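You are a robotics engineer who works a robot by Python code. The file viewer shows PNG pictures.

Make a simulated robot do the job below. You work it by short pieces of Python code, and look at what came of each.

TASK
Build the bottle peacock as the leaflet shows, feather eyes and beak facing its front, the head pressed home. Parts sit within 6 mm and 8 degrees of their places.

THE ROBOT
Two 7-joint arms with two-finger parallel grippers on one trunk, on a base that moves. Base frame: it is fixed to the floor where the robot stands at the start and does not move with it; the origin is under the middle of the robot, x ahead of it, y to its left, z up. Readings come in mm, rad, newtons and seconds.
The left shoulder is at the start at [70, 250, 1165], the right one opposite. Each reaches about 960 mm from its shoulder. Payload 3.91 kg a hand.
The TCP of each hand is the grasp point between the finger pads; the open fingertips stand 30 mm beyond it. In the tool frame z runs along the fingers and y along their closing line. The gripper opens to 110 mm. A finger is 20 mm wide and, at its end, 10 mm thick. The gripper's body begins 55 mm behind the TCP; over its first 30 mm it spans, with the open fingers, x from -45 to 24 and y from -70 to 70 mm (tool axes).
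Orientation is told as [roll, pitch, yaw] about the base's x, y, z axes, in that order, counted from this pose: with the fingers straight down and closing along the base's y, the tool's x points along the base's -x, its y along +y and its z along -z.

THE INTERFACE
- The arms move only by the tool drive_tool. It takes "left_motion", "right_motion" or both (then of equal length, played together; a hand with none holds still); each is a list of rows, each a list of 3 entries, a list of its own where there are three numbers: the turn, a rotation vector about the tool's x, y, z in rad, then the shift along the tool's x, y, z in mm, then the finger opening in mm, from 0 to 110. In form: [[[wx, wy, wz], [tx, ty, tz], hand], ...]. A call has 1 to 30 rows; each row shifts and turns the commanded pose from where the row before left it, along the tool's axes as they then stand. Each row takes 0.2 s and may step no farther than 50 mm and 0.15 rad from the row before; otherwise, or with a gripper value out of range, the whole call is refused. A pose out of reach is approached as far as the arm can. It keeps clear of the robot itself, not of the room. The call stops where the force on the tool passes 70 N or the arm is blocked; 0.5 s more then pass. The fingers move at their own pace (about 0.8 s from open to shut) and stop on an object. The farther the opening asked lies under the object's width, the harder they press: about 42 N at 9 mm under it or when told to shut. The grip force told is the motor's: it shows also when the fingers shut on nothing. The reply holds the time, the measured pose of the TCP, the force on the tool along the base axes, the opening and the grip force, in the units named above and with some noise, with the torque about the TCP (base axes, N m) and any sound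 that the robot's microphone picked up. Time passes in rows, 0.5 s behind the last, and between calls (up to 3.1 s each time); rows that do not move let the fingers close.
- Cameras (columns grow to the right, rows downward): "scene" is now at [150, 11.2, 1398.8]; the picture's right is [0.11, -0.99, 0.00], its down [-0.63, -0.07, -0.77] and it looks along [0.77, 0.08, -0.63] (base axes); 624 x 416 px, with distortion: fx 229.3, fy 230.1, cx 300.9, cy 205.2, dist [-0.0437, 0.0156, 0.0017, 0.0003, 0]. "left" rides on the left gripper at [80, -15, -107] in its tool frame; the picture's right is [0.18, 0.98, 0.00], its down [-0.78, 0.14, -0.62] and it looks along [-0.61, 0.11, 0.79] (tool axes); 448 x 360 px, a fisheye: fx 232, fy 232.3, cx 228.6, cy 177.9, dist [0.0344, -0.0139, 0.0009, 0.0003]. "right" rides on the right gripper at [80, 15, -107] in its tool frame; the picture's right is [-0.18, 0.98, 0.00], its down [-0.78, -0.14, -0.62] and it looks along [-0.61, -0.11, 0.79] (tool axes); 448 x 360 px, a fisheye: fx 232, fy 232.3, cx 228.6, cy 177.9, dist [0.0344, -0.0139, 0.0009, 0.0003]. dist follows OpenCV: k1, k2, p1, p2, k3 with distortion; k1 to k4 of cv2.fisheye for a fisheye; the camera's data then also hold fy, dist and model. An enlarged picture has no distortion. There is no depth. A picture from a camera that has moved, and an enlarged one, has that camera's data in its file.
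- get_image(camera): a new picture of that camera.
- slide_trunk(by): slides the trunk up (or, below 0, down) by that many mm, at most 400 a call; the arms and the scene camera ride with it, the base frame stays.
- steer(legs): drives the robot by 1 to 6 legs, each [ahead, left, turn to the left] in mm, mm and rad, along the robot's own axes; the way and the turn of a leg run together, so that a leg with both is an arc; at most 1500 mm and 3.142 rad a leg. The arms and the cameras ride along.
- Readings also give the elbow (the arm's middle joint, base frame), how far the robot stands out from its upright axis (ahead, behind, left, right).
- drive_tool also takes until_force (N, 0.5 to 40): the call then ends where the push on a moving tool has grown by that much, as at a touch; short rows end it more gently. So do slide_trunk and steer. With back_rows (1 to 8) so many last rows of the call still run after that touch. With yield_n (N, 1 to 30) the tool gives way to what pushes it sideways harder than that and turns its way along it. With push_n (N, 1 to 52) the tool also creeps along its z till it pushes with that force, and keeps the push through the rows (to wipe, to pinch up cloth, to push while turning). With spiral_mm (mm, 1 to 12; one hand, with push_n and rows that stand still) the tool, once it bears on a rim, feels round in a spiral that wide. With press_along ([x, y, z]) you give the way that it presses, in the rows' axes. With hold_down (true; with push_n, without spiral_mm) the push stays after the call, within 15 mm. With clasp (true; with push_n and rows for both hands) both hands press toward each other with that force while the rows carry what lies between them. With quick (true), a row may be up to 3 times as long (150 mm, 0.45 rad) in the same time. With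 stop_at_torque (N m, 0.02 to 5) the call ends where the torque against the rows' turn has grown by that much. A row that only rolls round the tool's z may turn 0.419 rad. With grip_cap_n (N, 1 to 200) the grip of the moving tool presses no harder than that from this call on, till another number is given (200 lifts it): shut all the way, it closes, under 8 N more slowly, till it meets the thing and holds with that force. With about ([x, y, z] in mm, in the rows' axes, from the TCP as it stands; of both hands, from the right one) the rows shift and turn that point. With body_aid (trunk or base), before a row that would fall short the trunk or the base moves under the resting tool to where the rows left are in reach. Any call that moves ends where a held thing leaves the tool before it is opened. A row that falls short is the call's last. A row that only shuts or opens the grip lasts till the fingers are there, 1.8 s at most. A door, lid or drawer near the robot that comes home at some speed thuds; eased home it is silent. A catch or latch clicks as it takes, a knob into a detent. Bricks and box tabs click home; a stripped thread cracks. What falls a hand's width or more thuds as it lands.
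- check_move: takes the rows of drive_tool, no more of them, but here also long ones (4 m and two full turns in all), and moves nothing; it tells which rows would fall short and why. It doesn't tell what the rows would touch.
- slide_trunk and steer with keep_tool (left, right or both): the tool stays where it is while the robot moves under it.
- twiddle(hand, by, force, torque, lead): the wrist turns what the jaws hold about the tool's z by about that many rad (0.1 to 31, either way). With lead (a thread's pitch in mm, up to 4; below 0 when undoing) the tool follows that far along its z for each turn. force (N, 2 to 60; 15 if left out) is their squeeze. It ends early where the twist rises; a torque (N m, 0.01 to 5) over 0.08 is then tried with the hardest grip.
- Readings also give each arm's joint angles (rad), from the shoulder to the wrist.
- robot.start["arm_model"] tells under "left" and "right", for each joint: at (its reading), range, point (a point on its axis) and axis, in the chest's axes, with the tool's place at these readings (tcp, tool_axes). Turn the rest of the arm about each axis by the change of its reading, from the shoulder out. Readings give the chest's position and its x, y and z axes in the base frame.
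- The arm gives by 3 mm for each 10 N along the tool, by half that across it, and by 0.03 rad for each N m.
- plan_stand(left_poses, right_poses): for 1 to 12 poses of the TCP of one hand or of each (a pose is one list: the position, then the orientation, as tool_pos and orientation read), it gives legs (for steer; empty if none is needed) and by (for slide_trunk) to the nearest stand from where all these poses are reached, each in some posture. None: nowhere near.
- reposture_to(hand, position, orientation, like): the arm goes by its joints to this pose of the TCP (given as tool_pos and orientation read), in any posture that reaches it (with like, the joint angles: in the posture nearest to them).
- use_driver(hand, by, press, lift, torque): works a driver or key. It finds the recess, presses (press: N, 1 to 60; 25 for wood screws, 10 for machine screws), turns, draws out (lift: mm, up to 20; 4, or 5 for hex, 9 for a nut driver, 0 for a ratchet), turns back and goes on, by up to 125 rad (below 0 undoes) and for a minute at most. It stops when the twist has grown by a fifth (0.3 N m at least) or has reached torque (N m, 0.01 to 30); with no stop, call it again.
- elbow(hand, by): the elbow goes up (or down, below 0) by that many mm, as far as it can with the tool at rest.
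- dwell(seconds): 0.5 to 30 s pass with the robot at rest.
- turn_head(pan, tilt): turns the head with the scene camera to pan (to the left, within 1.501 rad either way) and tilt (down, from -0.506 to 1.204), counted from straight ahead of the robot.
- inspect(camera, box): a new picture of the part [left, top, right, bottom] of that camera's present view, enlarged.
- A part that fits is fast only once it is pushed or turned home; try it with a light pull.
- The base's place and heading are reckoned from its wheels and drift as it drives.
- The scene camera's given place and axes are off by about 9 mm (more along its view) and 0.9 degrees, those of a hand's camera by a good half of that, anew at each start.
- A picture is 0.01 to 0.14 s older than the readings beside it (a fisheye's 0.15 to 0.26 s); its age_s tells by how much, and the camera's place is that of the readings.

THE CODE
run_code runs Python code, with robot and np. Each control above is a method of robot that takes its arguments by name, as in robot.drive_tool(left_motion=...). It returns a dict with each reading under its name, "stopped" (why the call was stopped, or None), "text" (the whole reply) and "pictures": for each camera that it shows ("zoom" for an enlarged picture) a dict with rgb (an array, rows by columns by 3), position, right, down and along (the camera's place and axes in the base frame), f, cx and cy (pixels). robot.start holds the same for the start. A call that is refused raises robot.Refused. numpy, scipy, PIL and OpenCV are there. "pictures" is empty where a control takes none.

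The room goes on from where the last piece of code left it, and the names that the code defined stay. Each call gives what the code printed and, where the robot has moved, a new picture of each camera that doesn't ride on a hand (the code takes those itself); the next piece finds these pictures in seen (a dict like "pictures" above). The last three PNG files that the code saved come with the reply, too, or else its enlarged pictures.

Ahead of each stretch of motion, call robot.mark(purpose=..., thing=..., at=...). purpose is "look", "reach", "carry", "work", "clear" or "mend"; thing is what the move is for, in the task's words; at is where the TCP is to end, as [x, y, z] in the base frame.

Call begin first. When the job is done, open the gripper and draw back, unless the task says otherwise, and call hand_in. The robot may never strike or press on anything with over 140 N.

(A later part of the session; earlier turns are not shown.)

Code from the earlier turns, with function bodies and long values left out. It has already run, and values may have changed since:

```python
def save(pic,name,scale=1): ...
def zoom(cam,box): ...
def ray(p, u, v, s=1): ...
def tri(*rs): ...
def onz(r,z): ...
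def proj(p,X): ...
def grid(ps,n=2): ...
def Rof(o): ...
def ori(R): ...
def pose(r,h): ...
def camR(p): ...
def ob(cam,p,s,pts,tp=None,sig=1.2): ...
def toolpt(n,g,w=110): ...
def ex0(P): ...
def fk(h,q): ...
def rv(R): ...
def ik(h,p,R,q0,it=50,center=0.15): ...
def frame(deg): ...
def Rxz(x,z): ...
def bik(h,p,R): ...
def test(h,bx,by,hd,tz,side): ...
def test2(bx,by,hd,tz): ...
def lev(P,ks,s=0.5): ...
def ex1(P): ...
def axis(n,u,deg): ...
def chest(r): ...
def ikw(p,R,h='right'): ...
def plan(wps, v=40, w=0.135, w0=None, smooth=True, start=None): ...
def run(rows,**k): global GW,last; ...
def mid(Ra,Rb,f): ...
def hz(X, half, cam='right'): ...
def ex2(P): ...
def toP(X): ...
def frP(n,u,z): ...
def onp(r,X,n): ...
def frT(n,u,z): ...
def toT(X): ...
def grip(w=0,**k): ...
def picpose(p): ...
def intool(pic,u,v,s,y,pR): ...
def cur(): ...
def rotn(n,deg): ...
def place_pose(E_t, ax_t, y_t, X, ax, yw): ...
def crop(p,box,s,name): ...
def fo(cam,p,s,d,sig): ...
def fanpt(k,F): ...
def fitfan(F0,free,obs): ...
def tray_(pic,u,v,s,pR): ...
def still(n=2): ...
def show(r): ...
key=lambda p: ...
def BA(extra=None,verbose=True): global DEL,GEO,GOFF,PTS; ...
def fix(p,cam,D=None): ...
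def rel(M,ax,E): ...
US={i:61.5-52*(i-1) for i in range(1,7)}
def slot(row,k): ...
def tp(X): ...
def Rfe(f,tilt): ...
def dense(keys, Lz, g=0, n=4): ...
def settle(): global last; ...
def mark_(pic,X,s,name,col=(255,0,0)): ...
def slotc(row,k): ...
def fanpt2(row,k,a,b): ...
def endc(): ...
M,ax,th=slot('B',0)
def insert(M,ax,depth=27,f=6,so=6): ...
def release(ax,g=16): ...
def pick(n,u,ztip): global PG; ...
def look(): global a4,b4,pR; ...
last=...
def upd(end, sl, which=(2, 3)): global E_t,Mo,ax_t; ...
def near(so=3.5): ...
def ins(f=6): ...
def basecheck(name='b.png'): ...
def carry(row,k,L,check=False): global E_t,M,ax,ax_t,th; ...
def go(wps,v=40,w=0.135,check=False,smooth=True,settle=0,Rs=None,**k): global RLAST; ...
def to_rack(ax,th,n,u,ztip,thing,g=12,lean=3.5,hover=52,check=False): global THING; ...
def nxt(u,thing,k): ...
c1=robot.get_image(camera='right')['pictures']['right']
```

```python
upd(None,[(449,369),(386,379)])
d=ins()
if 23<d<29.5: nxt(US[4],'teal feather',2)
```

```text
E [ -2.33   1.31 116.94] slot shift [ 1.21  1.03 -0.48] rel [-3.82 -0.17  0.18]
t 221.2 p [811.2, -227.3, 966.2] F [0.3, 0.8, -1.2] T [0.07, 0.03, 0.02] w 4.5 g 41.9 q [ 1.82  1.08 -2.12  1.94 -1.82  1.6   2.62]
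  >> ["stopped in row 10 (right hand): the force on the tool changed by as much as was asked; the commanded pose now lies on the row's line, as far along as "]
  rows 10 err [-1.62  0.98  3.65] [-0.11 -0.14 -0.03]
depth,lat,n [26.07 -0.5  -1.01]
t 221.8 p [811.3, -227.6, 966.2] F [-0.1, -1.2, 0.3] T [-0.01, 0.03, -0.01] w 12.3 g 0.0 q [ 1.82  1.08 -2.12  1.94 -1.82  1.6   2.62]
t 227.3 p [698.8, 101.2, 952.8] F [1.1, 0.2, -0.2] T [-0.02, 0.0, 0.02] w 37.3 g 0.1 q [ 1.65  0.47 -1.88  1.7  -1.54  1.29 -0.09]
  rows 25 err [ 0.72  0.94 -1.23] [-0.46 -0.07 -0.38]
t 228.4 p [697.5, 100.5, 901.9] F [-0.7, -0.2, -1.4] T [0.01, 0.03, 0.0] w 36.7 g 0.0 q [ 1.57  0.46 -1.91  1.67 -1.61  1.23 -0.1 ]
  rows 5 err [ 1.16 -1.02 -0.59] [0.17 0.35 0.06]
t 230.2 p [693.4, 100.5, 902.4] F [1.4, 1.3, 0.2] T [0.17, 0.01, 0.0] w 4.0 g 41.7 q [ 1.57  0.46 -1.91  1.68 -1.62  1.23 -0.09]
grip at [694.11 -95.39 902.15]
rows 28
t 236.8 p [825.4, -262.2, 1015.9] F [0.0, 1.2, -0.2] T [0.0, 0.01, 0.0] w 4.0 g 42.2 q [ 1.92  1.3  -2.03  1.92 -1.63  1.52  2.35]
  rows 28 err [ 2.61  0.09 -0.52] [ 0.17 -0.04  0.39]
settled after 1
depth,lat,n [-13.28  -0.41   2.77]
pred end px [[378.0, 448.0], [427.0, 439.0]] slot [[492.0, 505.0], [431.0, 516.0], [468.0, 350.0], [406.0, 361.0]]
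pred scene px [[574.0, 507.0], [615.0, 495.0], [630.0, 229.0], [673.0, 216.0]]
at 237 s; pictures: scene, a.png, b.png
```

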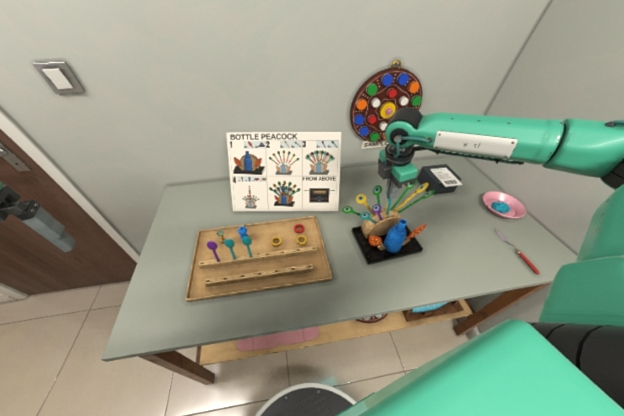

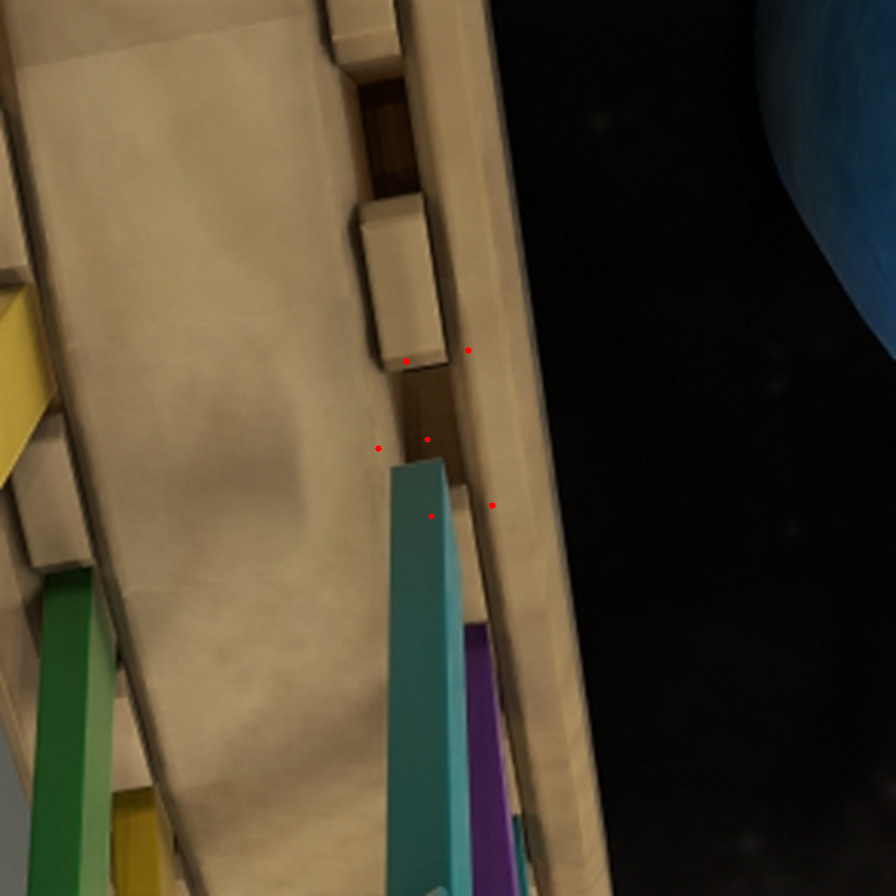

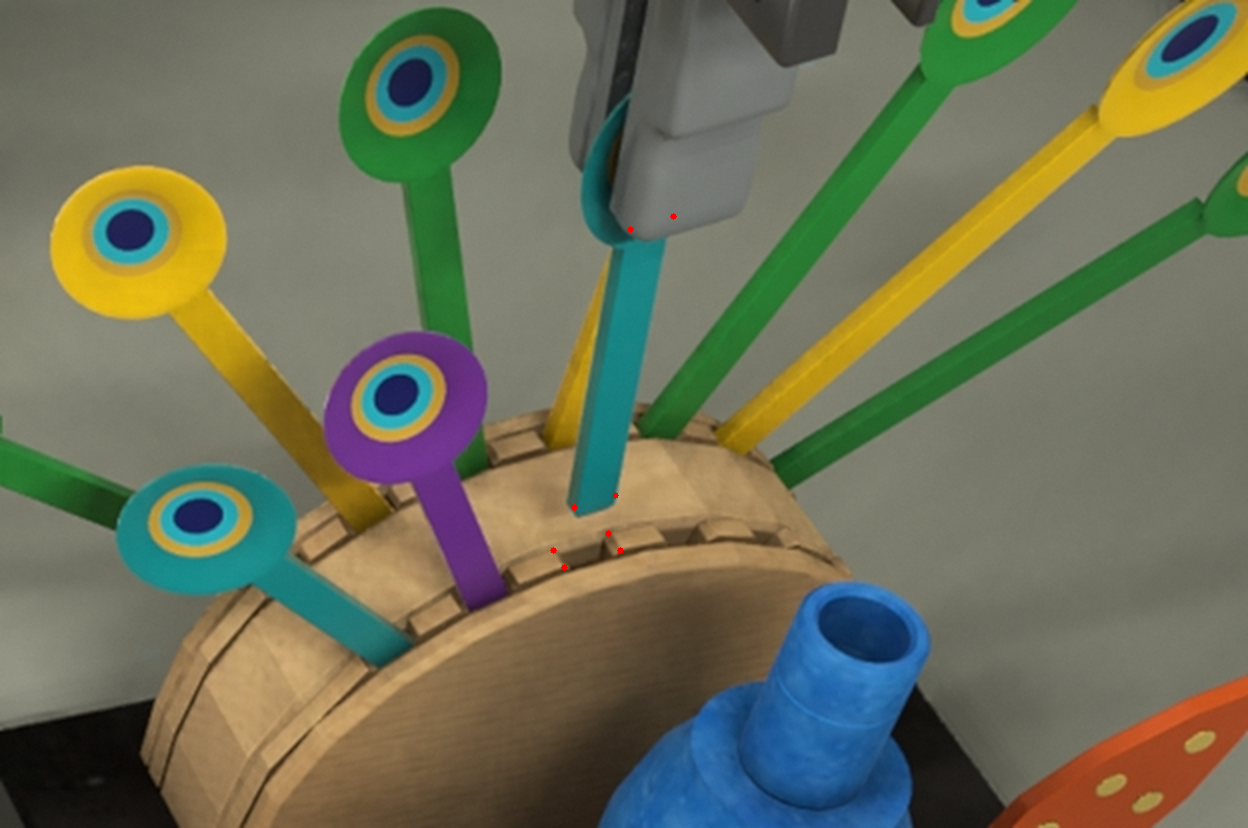

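```python
upd([(391,467),(443,458)],[(444,349),(382,359)])
near()
```

```text
E [ -1.16   1.43 116.55] slot shift [ 1.65 -0.41  0.06] rel [-13.28   1.46   0.35]
t 238.1 p [826.0, -264.3, 1007.5] F [0.6, -0.9, -0.8] T [-0.02, 0.01, -0.02] w 4.0 g 42.0 q [ 1.9   1.3  -2.04  1.92 -1.64  1.5   2.35]
  rows 4 err [ 0.63  1.27 -0.24] [ 0.12  0.07 -0.06]
depth,lat,n [-3.41  0.85  2.62]
pred end px [[379.0, 403.0], [428.0, 394.0]] slot [[492.0, 492.0], [429.0, 504.0], [466.0, 334.0], [402.0, 346.0]]
pred scene px [[562.0, 542.0], [603.0, 531.0], [615.0, 269.0], [659.0, 257.0]]
at 238 s; pictures: scene, a.png, b.png
```

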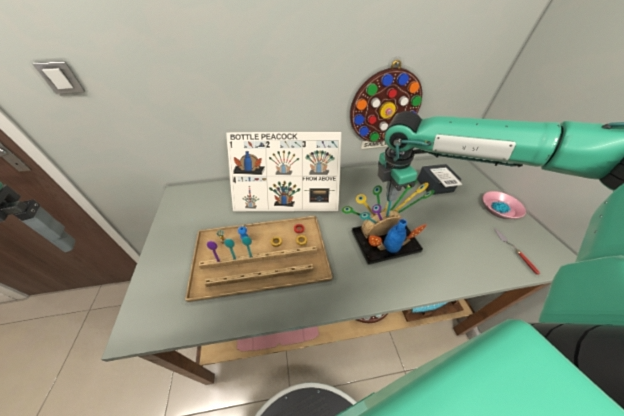

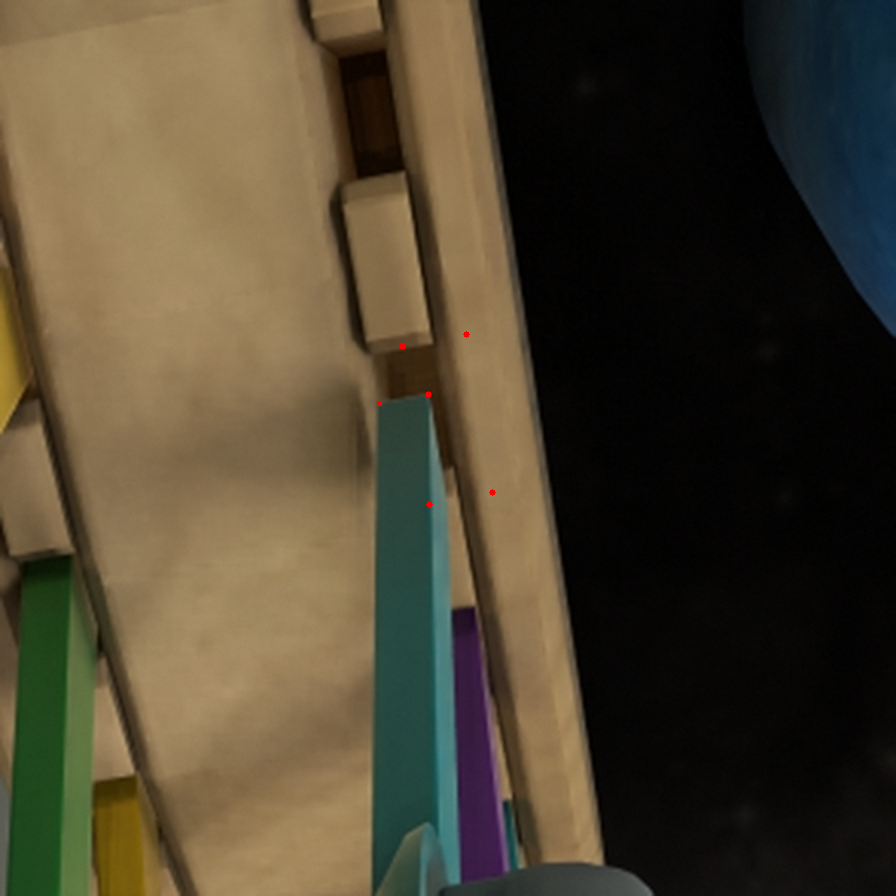

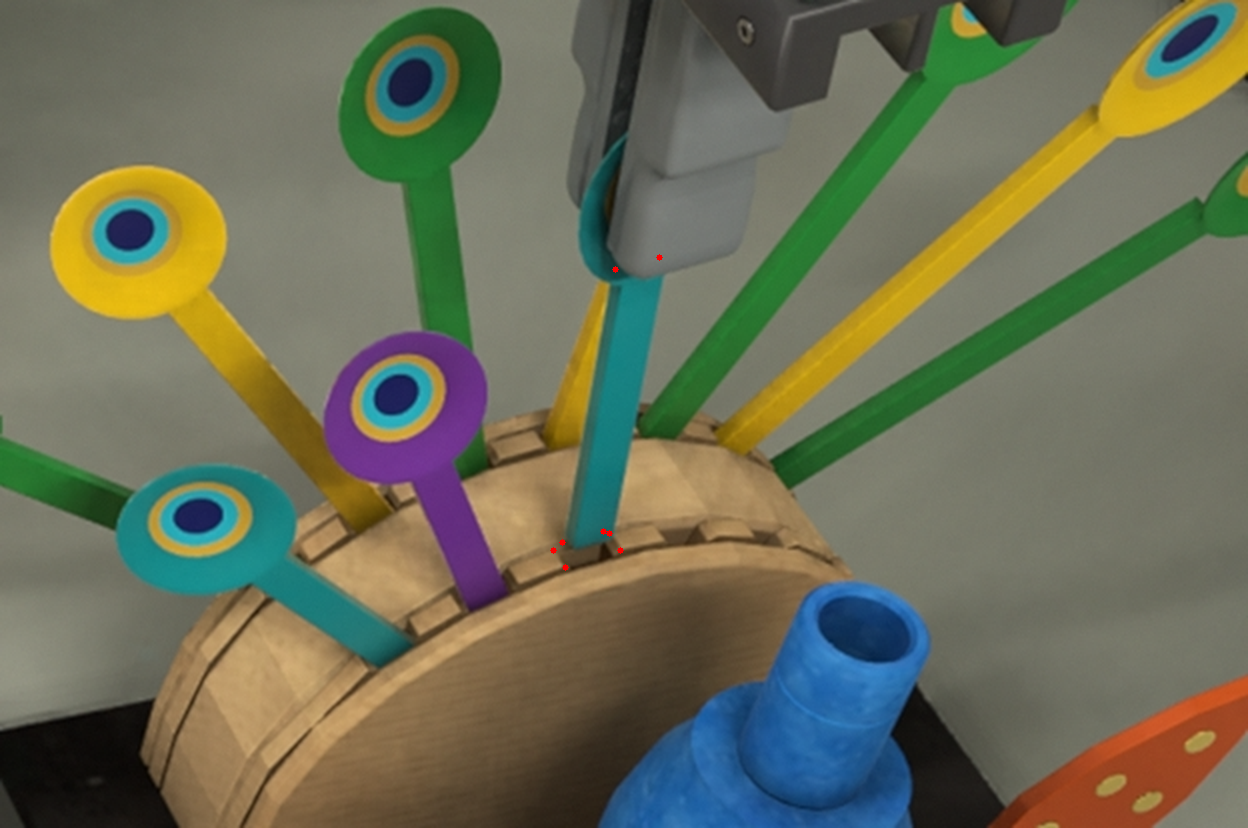

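```python
upd(None,[(429,330),(366,341)])
d=ins()
if 23<d<29.5: nxt(US[3],'teal feather',3)
```

```text
E [ -1.16   1.43 116.55] slot shift [ 2.43 -0.74  0.11] rel [-3.41  1.6   0.19]
t 240.7 p [827.7, -269.2, 976.7] F [-0.4, -0.1, 0.6] T [0.05, -0.03, 0.01] w 4.0 g 41.7 q [ 1.84  1.3  -2.05  1.9  -1.68  1.44  2.36]
  >> ["stopped in row 9 (right hand): the force on the tool changed by as much as was asked; the commanded pose now lies on the row's line, as far along as t"]
  rows 9 err [-3.4   1.02  3.78] [-0.12  0.09  0.05]
depth,lat,n [25.94  1.41 -3.05]
t 241.4 p [827.4, -268.3, 977.4] F [0.6, -0.6, -0.5] T [0.03, -0.02, -0.02] w 12.2 g 0.0 q [ 1.84  1.3  -2.05  1.91 -1.69  1.44  2.36]
t 247.4 p [683.6, 151.4, 954.1] F [0.0, 0.1, 0.0] T [0.0, 0.01, 0.0] w 37.4 g 0.1 q [ 1.62  0.35 -1.86  1.6  -1.53  1.31 -0.08]
  rows 25 err [ 1.14 -1.55 -0.96] [-0.37 -0.11 -0.22]
t 248.8 p [682.5, 153.6, 903.5] F [0.4, -0.1, 0.2] T [-0.02, 0.0, 0.01] w 36.8 g 0.1 q [ 1.55  0.33 -1.89  1.56 -1.6   1.24 -0.08]
  rows 5 err [-0.76  1.63  1.37] [ 0.18 -0.16  0.27]
t 250.1 p [680.5, 150.8, 901.0] F [0.3, 0.0, 0.7] T [0.02, -0.05, -0.02] w 4.4 g 42.1 q [ 1.55  0.34 -1.89  1.57 -1.6   1.24 -0.06]
grip at [696.07 -41.98 901.01]
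rows 28
t 256.6 p [844.4, -317.5, 1014.1] F [0.3, -0.3, -0.9] T [0.01, 0.01, 0.0] w 4.4 g 42.2 q [ 1.84  1.47 -1.93  1.79 -1.43  1.41  2.04]
  rows 28 err [ 1.43  0.06 -3.27] [0.16 0.12 0.24]
settled after 1
depth,lat,n [-10.86  -0.43   1.08]
pred end px [[393.0, 422.0], [443.0, 413.0]] slot [[485.0, 495.0], [424.0, 506.0], [460.0, 339.0], [397.0, 351.0]]
pred scene px [[548.0, 522.0], [585.0, 519.0], [722.0, 230.0], [761.0, 227.0]]
at 257 s; pictures: scene, a.png, b.png
```

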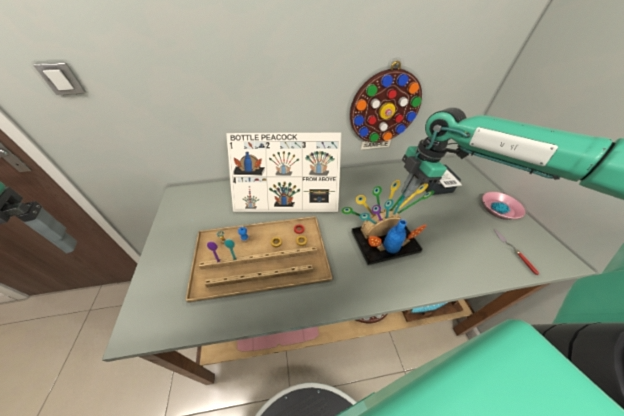

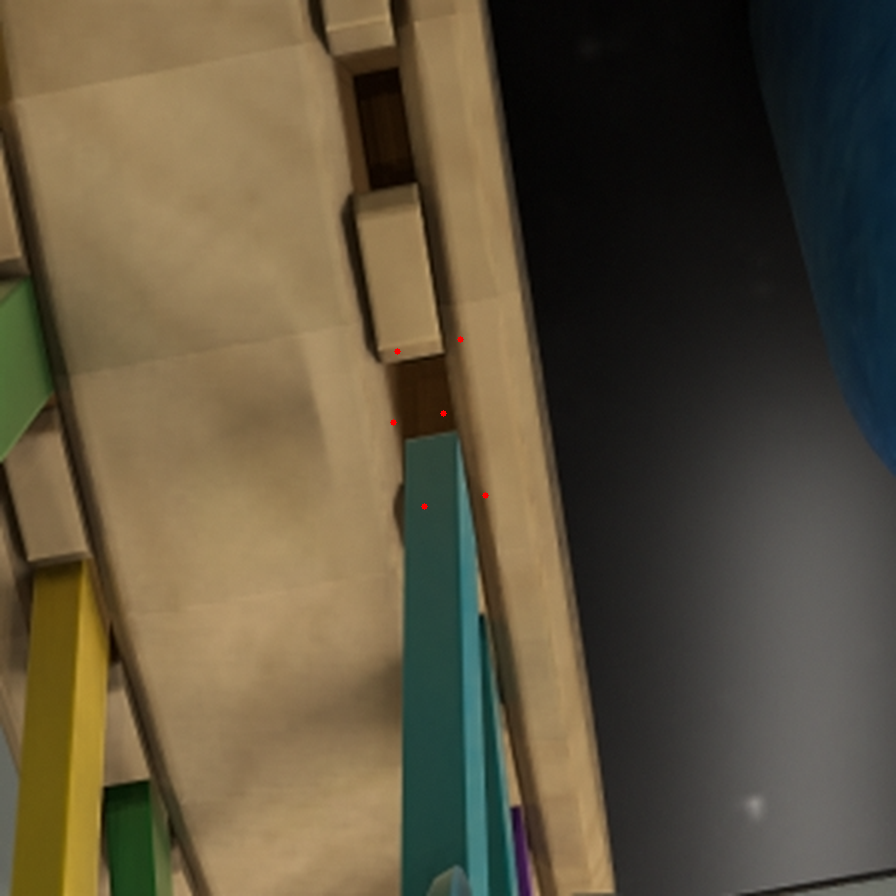

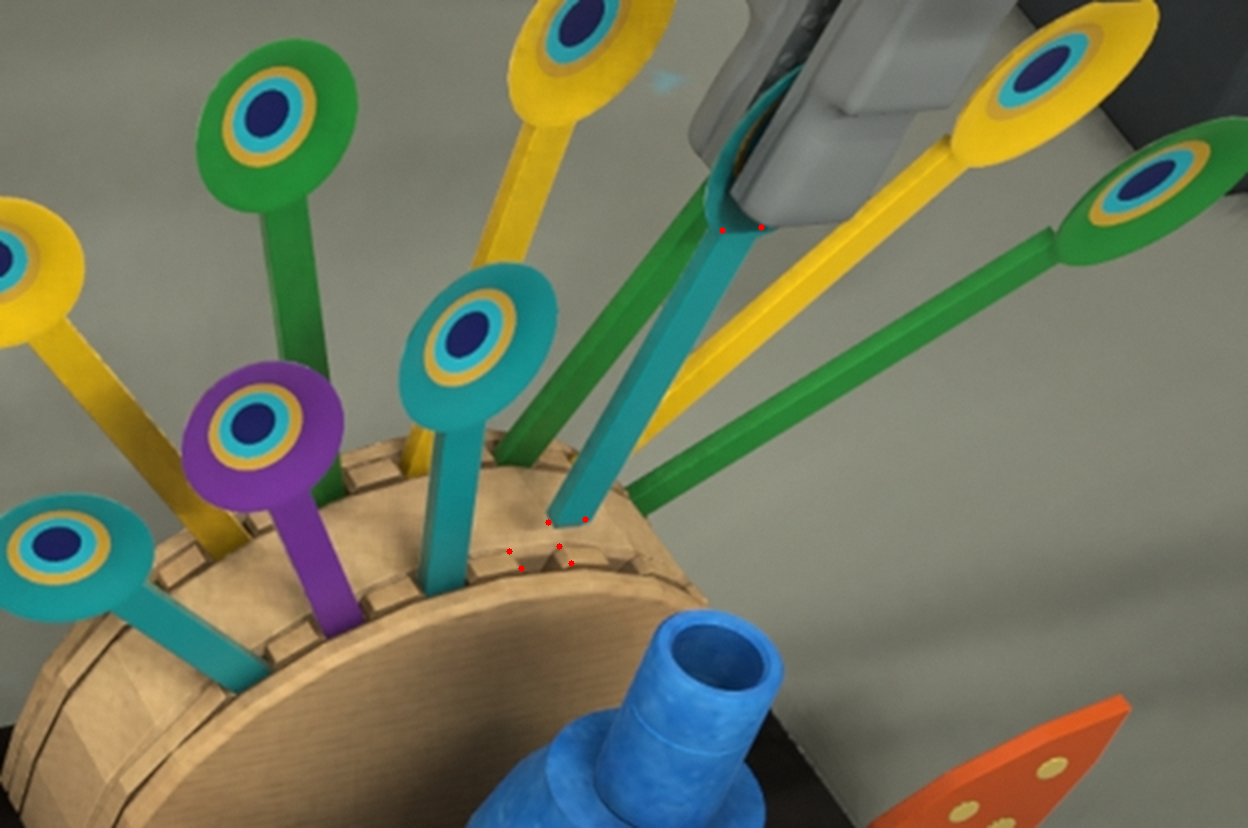

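```python
upd([(406,441),(457,432)],[(439,339),(378,350)])
near()
```

```text
E [ -1.16   1.34 115.41] slot shift [ 1.39 -0.27 -0.04] rel [-10.87   1.3   -1.  ]
t 258.0 p [845.1, -317.8, 1005.3] F [-0.4, 0.2, 0.9] T [0.01, 0.02, 0.0] w 4.4 g 41.9 q [ 1.83  1.47 -1.94  1.78 -1.44  1.39  2.04]
  rows 3 err [-0.46 -0.2   0.18] [ 0.19  0.34 -0.23]
depth,lat,n [-3.7   0.34  0.47]
pred end px [[408.0, 393.0], [457.0, 384.0]] slot [[492.0, 493.0], [430.0, 504.0], [465.0, 335.0], [401.0, 347.0]]
pred scene px [[531.0, 550.0], [568.0, 547.0], [702.0, 261.0], [741.0, 258.0]]
at 258 s; pictures: scene, a.png, b.png
```

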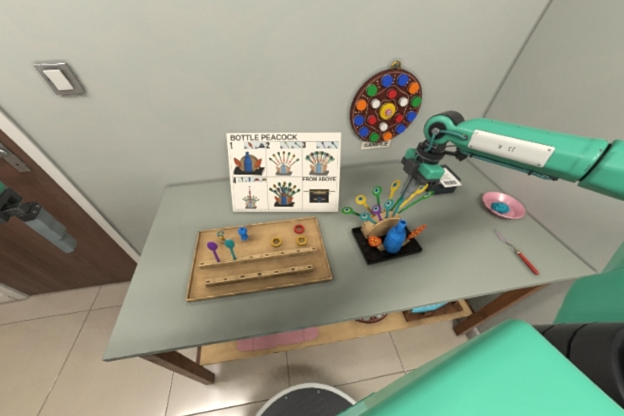

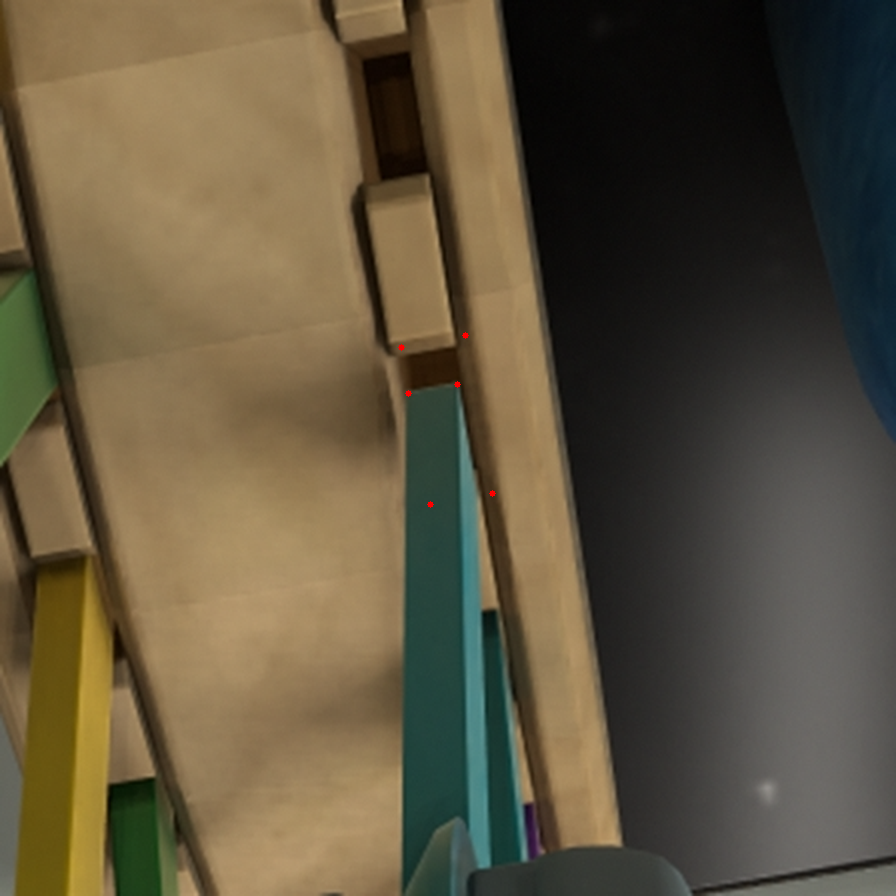

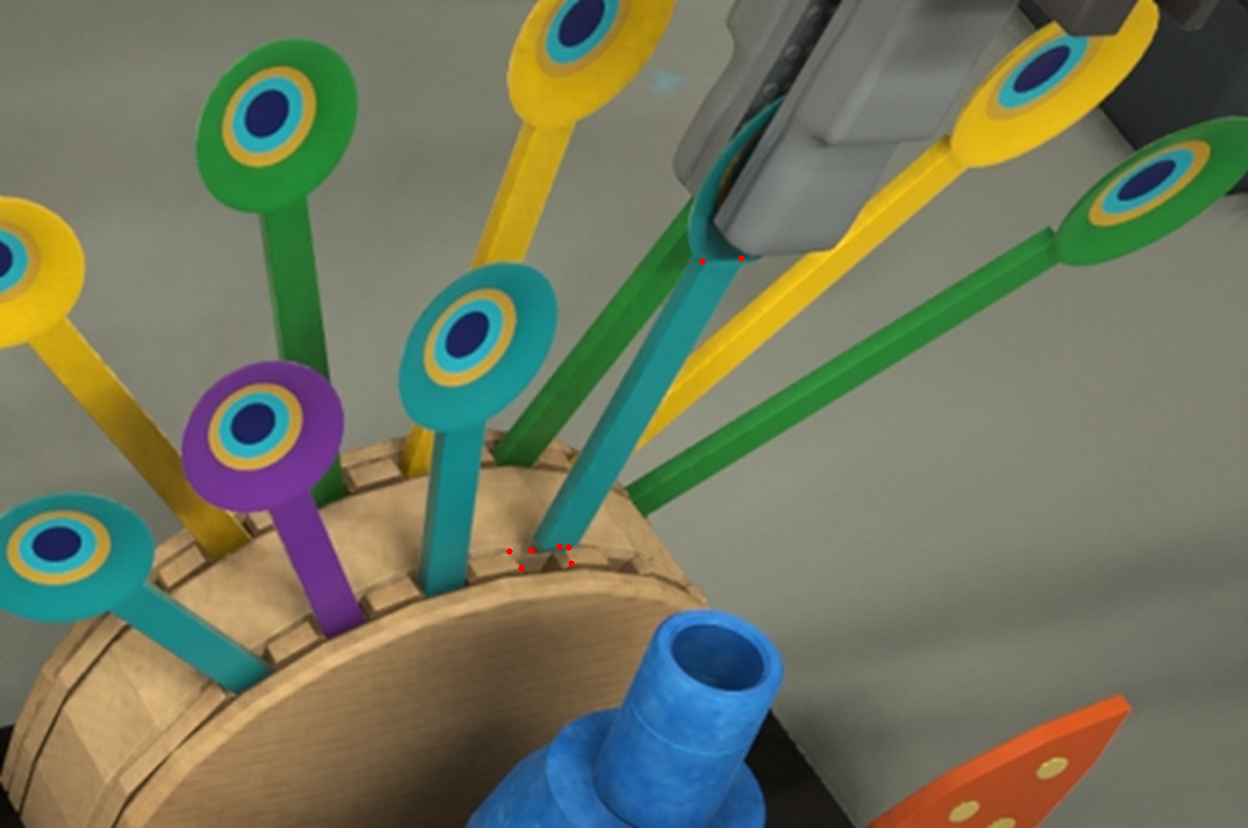

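```python
upd(None,[(452,332),(389,343)])
d=ins()
if 23<d<29.5: nxt(US[1],'purple feather',4)
```

```text
E [ -1.16   1.34 115.41] slot shift [ 0.8  -0.38 -0.06] rel [-3.7   0.73 -0.33]
t 260.9 p [843.8, -312.2, 976.2] F [-0.3, 0.2, 0.9] T [0.05, 0.03, 0.05] w 4.4 g 42.1 q [ 1.77  1.45 -1.95  1.78 -1.45  1.31  2.04]
  >> ["stopped in row 10 (right hand): the force on the tool changed by as much as was asked; the commanded pose now lies on the row's line, as far along as "]
  rows 10 err [0.78 0.63 2.81] [ 0.25 -0.08  0.24]
depth,lat,n [27.26  1.13  1.2 ]
t 261.5 p [843.9, -314.1, 974.6] F [-0.6, -0.6, -0.3] T [0.01, -0.01, 0.01] w 12.1 g 0.0 q [ 1.77  1.45 -1.95  1.78 -1.46  1.32  2.04]
t 267.8 p [649.9, 251.3, 951.8] F [-0.7, 0.2, -0.4] T [0.01, -0.01, 0.02] w 38.3 g 0.1 q [ 1.56  0.1  -1.78  1.33 -1.54  1.36 -0.09]
  rows 26 err [-4.89 -0.22 -1.61] [-0.28  0.04  0.03]
t 269.1 p [655.1, 250.9, 901.8] F [-1.1, -0.4, 0.1] T [0.01, 0.01, -0.04] w 36.3 g 0.0 q [ 1.48  0.09 -1.82  1.28 -1.59  1.3  -0.11]
  rows 5 err [ 1.78 -0.25 -1.36] [-0.08 -0.2  -0.02]
t 270.3 p [651.3, 249.9, 902.9] F [-0.5, -0.3, 0.1] T [-0.03, -0.03, 0.03] w 4.2 g 42.1 q [ 1.49  0.09 -1.82  1.3  -1.59  1.3  -0.1 ]
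grip at [695.38  60.49 902.45]
rows 28
t 277.0 p [865.2, -369.4, 1001.4] F [0.7, 0.0, 0.0] T [-0.01, 0.0, 0.02] w 4.2 g 42.6 q [ 1.64  1.54 -1.76  1.58 -1.14  1.37  1.7 ]
  rows 28 err [1.64 1.17 0.8 ] [-0.02  0.09  0.37]
settled after 1
depth,lat,n [-14.53   0.71   1.39]
pred end px [[393.0, 463.0], [442.0, 454.0]] slot [[485.0, 503.0], [425.0, 514.0], [460.0, 348.0], [398.0, 359.0]]
pred scene px [[509.0, 499.0], [538.0, 504.0], [786.0, 204.0], [816.0, 211.0]]
at 278 s; pictures: scene, a.png, b.png
```

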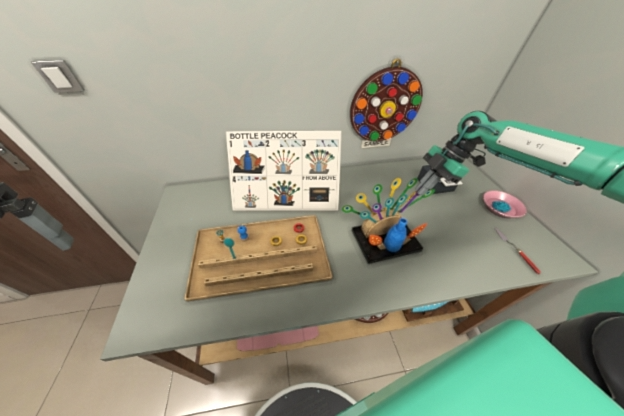

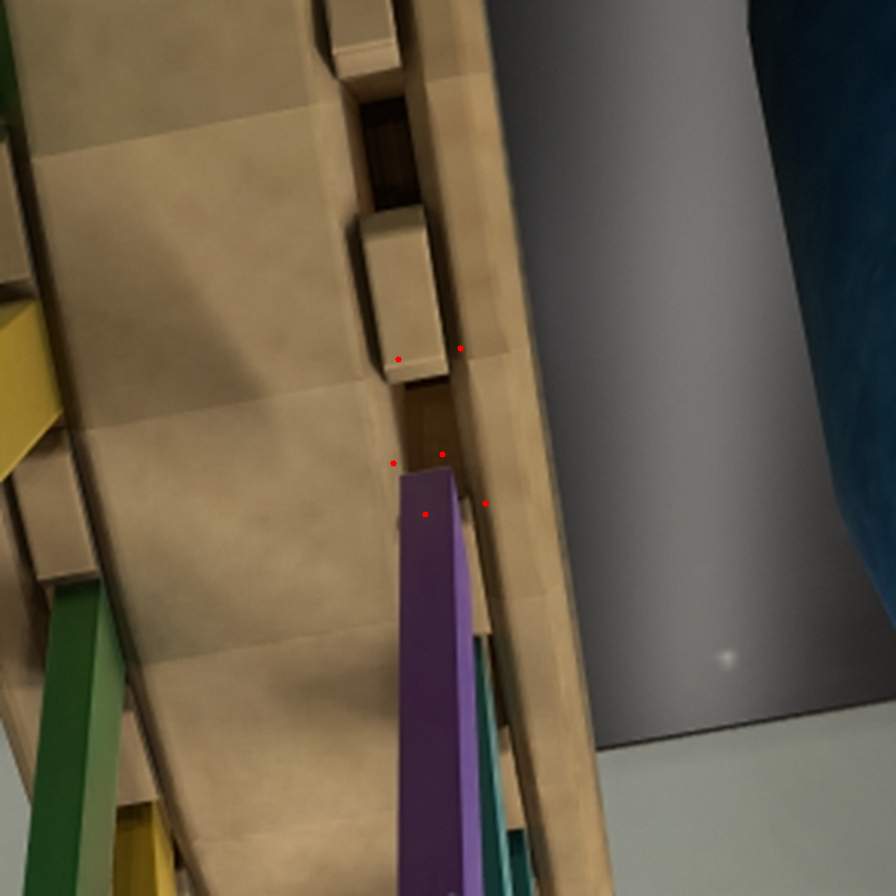

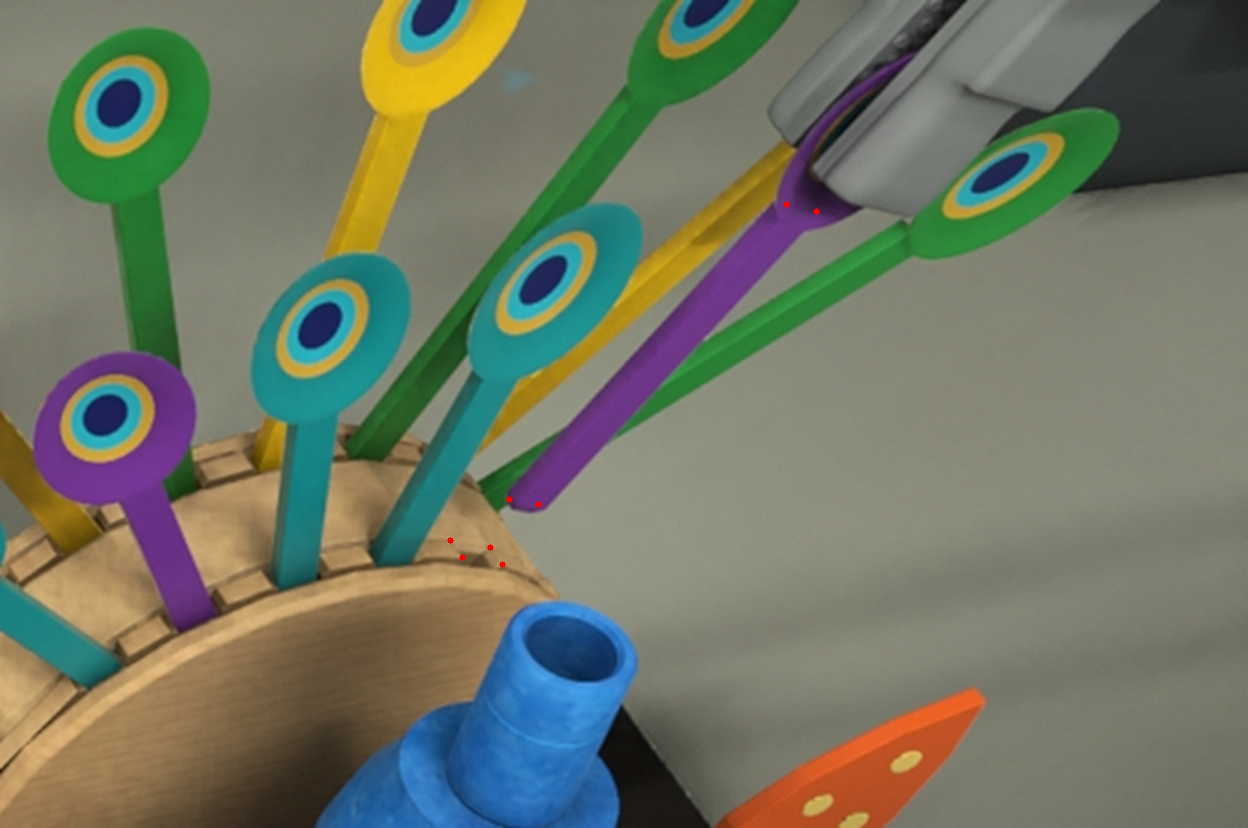

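```python
upd([(401,476),(451,466)],[(445,359),(384,370)])
near()
```

```text
E [ -0.63   1.07 116.85] slot shift [1.15 0.51 0.24] rel [-14.53   1.07  -0.16]
t 278.4 p [864.0, -365.4, 989.8] F [-0.4, -0.3, -0.1] T [-0.02, -0.03, -0.02] w 4.2 g 41.9 q [ 1.62  1.54 -1.77  1.58 -1.13  1.34  1.71]
  rows 4 err [ 0.75  0.51 -1.26] [-0.06  0.21 -0.2 ]
depth,lat,n [-2.27  0.28  1.8 ]
pred end px [[387.0, 395.0], [436.0, 386.0]] slot [[491.0, 500.0], [428.0, 512.0], [464.0, 342.0], [400.0, 354.0]]
pred scene px [[468.0, 541.0], [497.0, 546.0], [740.0, 253.0], [770.0, 260.0]]
at 278 s; pictures: scene, a.png, b.png
```

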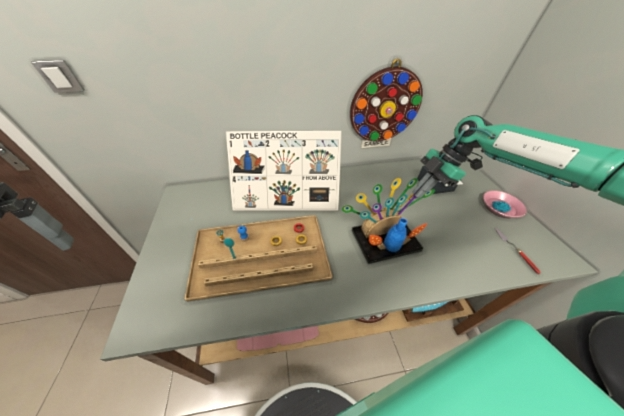

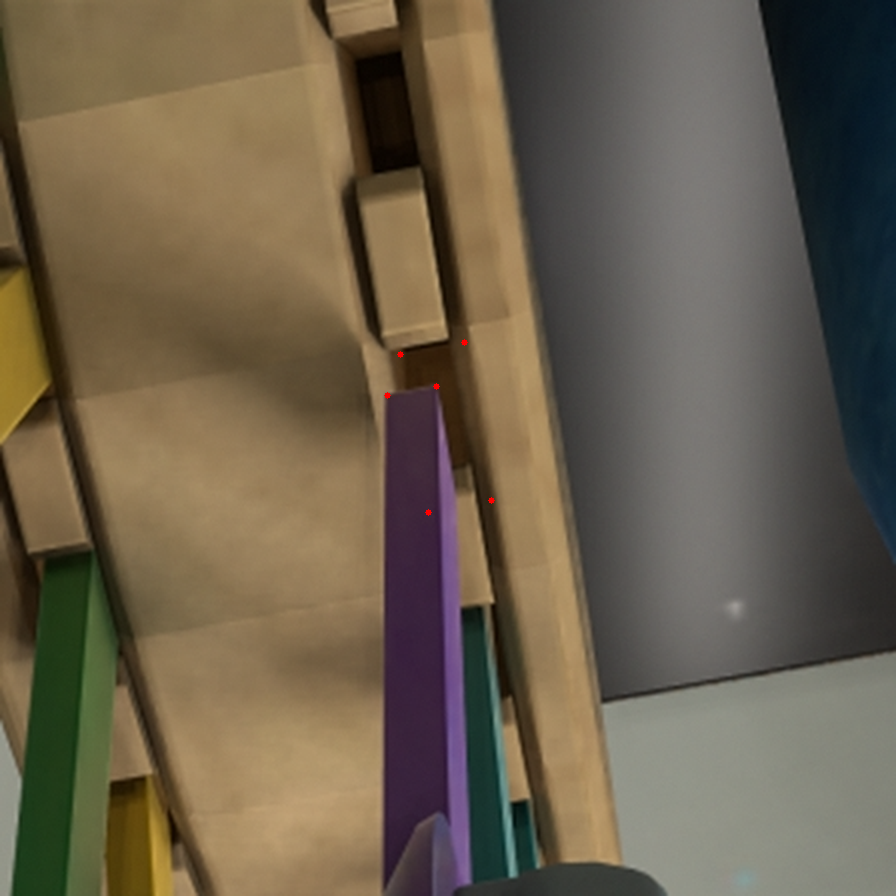

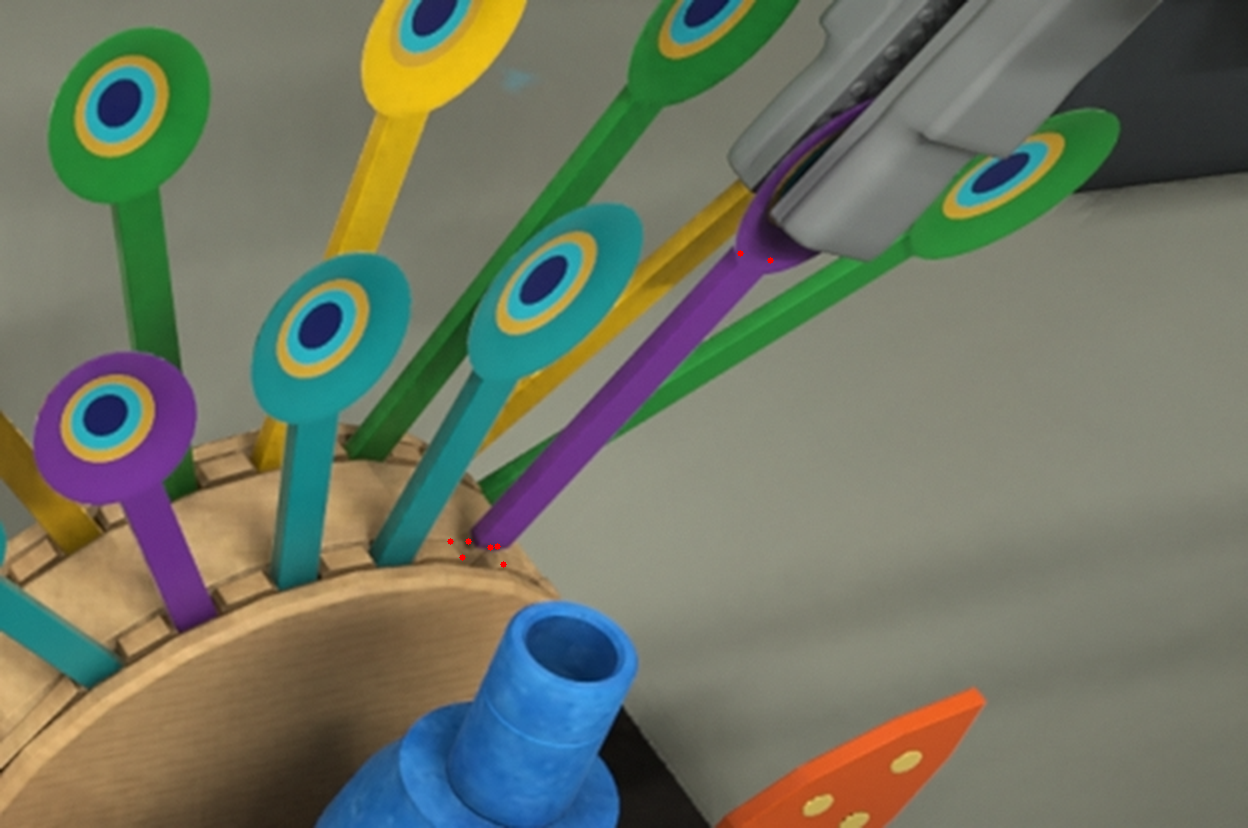

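```python
upd(None,[(445,323),(382,334)])
d=ins()
if 23<d<29.5: nxt(US[2],'teal feather',5)
```

```text
E [ -0.63   1.07 116.85] slot shift [ 1.   -1.38 -0.64] rel [-2.27  1.8   0.8 ]
t 281.0 p [857.9, -355.3, 963.3] F [-0.6, 0.4, 1.1] T [0.11, 0.07, 0.03] w 4.2 g 41.9 q [ 1.57  1.53 -1.79  1.6  -1.13  1.26  1.7 ]
  >> ["stopped in row 9 (right hand): the force on the tool changed by as much as was asked; the commanded pose now lies on the row's line, as far along as t"]
  rows 9 err [0.69 0.56 3.16] [ 0.27 -0.18 -0.21]
depth,lat,n [27.26  1.98  1.53]
t 281.6 p [859.2, -355.7, 963.3] F [-1.0, -0.3, -0.4] T [0.01, 0.02, -0.01] w 12.4 g 0.0 q [ 1.57  1.53 -1.79  1.6  -1.13  1.26  1.7 ]
t 288.1 p [668.6, 201.9, 953.0] F [0.0, -0.3, 0.6] T [-0.03, 0.0, 0.02] w 37.6 g 0.0 q [ 1.54  0.24 -1.72  1.48 -1.59  1.4  -0.07]
  rows 26 err [-0.36  0.01 -2.48] [-0.07 -0.16 -0.32]
t 289.4 p [669.0, 202.2, 904.3] F [0.1, 0.4, -0.4] T [-0.02, 0.04, 0.02] w 35.3 g 0.0 q [ 1.47  0.23 -1.76  1.44 -1.65  1.34 -0.09]
  rows 5 err [ 0.3   1.06 -0.05] [ 0.18 -0.03  0.25]
t 290.5 p [665.3, 199.7, 902.0] F [-0.6, 0.6, 1.1] T [0.0, 0.02, 0.0] w 4.2 g 42.4 q [ 1.47  0.23 -1.76  1.45 -1.65  1.35 -0.08]
grip at [694.89   9.39 901.93]
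rows 29
t 297.3 p [878.5, -415.6, 969.6] F [0.3, -0.6, -1.3] T [-0.01, 0.01, 0.0] w 4.2 g 42.0 q [ 1.38  1.53 -1.66  1.31 -0.77  1.39  1.34]
  rows 29 err [-2.22 -0.79  2.48] [-0.2  -0.21  0.04]
settled after 1
depth,lat,n [-15.76   1.17  -2.  ]
pred end px [[440.0, 465.0], [489.0, 456.0]] slot [[486.0, 502.0], [426.0, 512.0], [459.0, 347.0], [398.0, 358.0]]
pred scene px [[512.0, 505.0], [532.0, 518.0], [853.0, 251.0], [871.0, 266.0]]
at 298 s; pictures: scene, a.png, b.png
```

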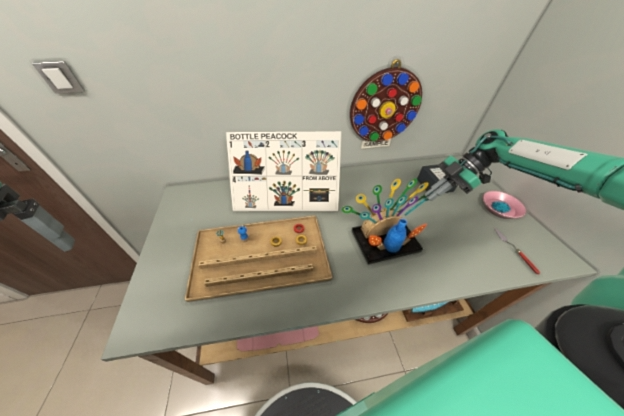

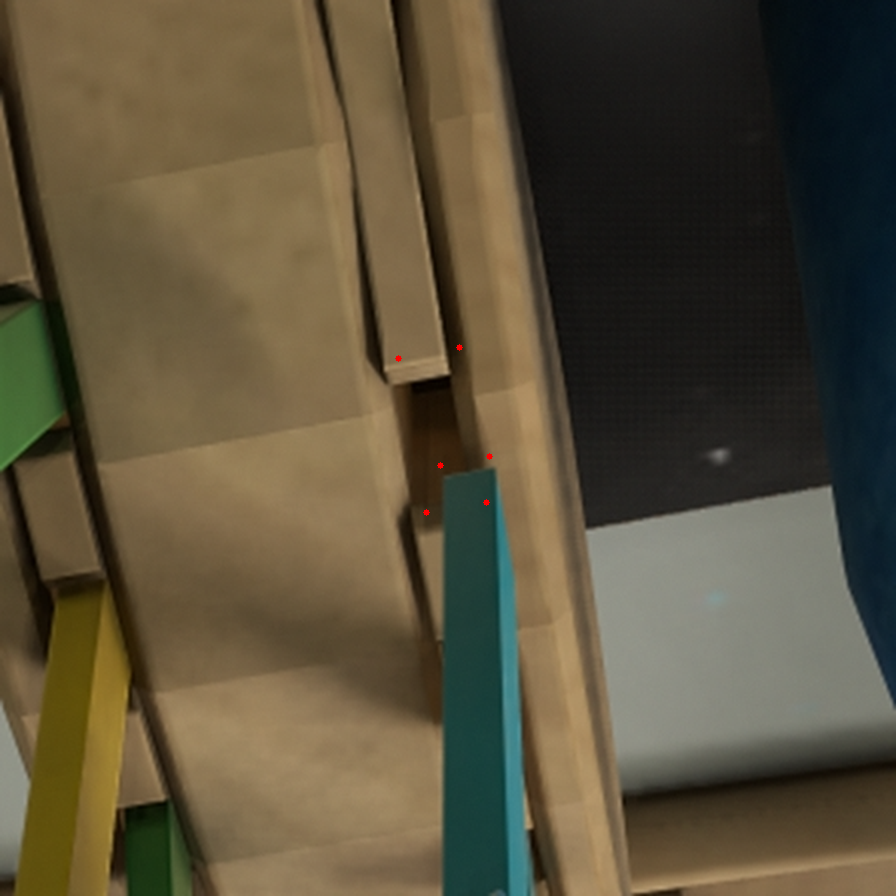

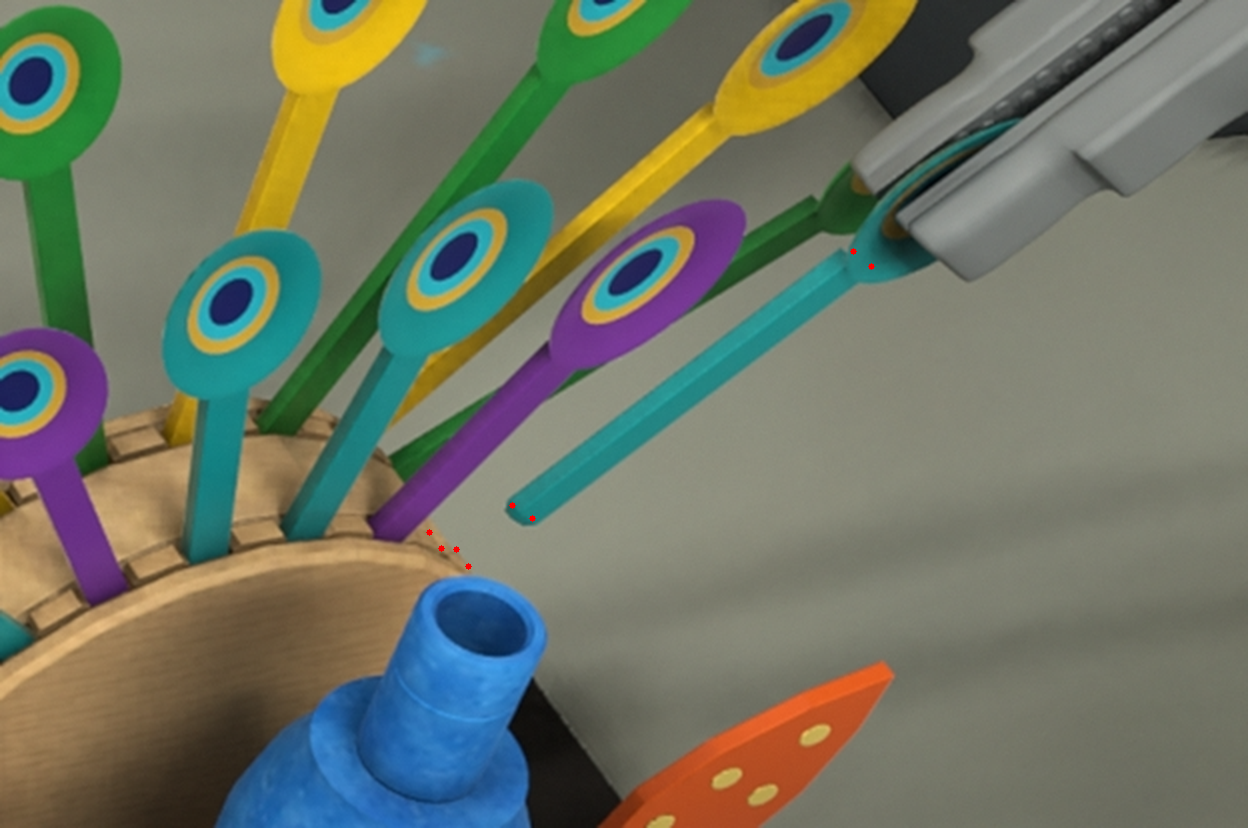

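```python
upd([(444,477),(495,467)],[(446,358),(385,369)])
near()
lf1=zoom('scene',[238,176,304,212]);tr1=zoom('scene',[205,215,320,262])
save(np.vstack([lf1['rgb'],tr1['rgb']]),'c.png',2)
```

```text
E [ -0.55   0.86 116.33] slot shift [1.07 0.45 0.4 ] rel [-15.75   1.42  -3.27]
t 298.9 p [879.1, -409.4, 961.6] F [0.5, 0.4, 0.2] T [0.01, 0.02, 0.02] w 4.2 g 41.9 q [ 1.36  1.52 -1.67  1.31 -0.75  1.36  1.33]
  rows 5 err [-0.26  0.5  -0.96] [ 0.1   0.1  -0.23]
depth,lat,n [-2.41  0.64  1.24]
pred end px [[399.0, 396.0], [448.0, 387.0]] slot [[494.0, 497.0], [432.0, 509.0], [467.0, 338.0], [403.0, 351.0]]
pred scene px [[448.0, 536.0], [468.0, 549.0], [784.0, 287.0], [802.0, 302.0]]
at 299 s; pictures: scene, a.png, b.png, c.png
```

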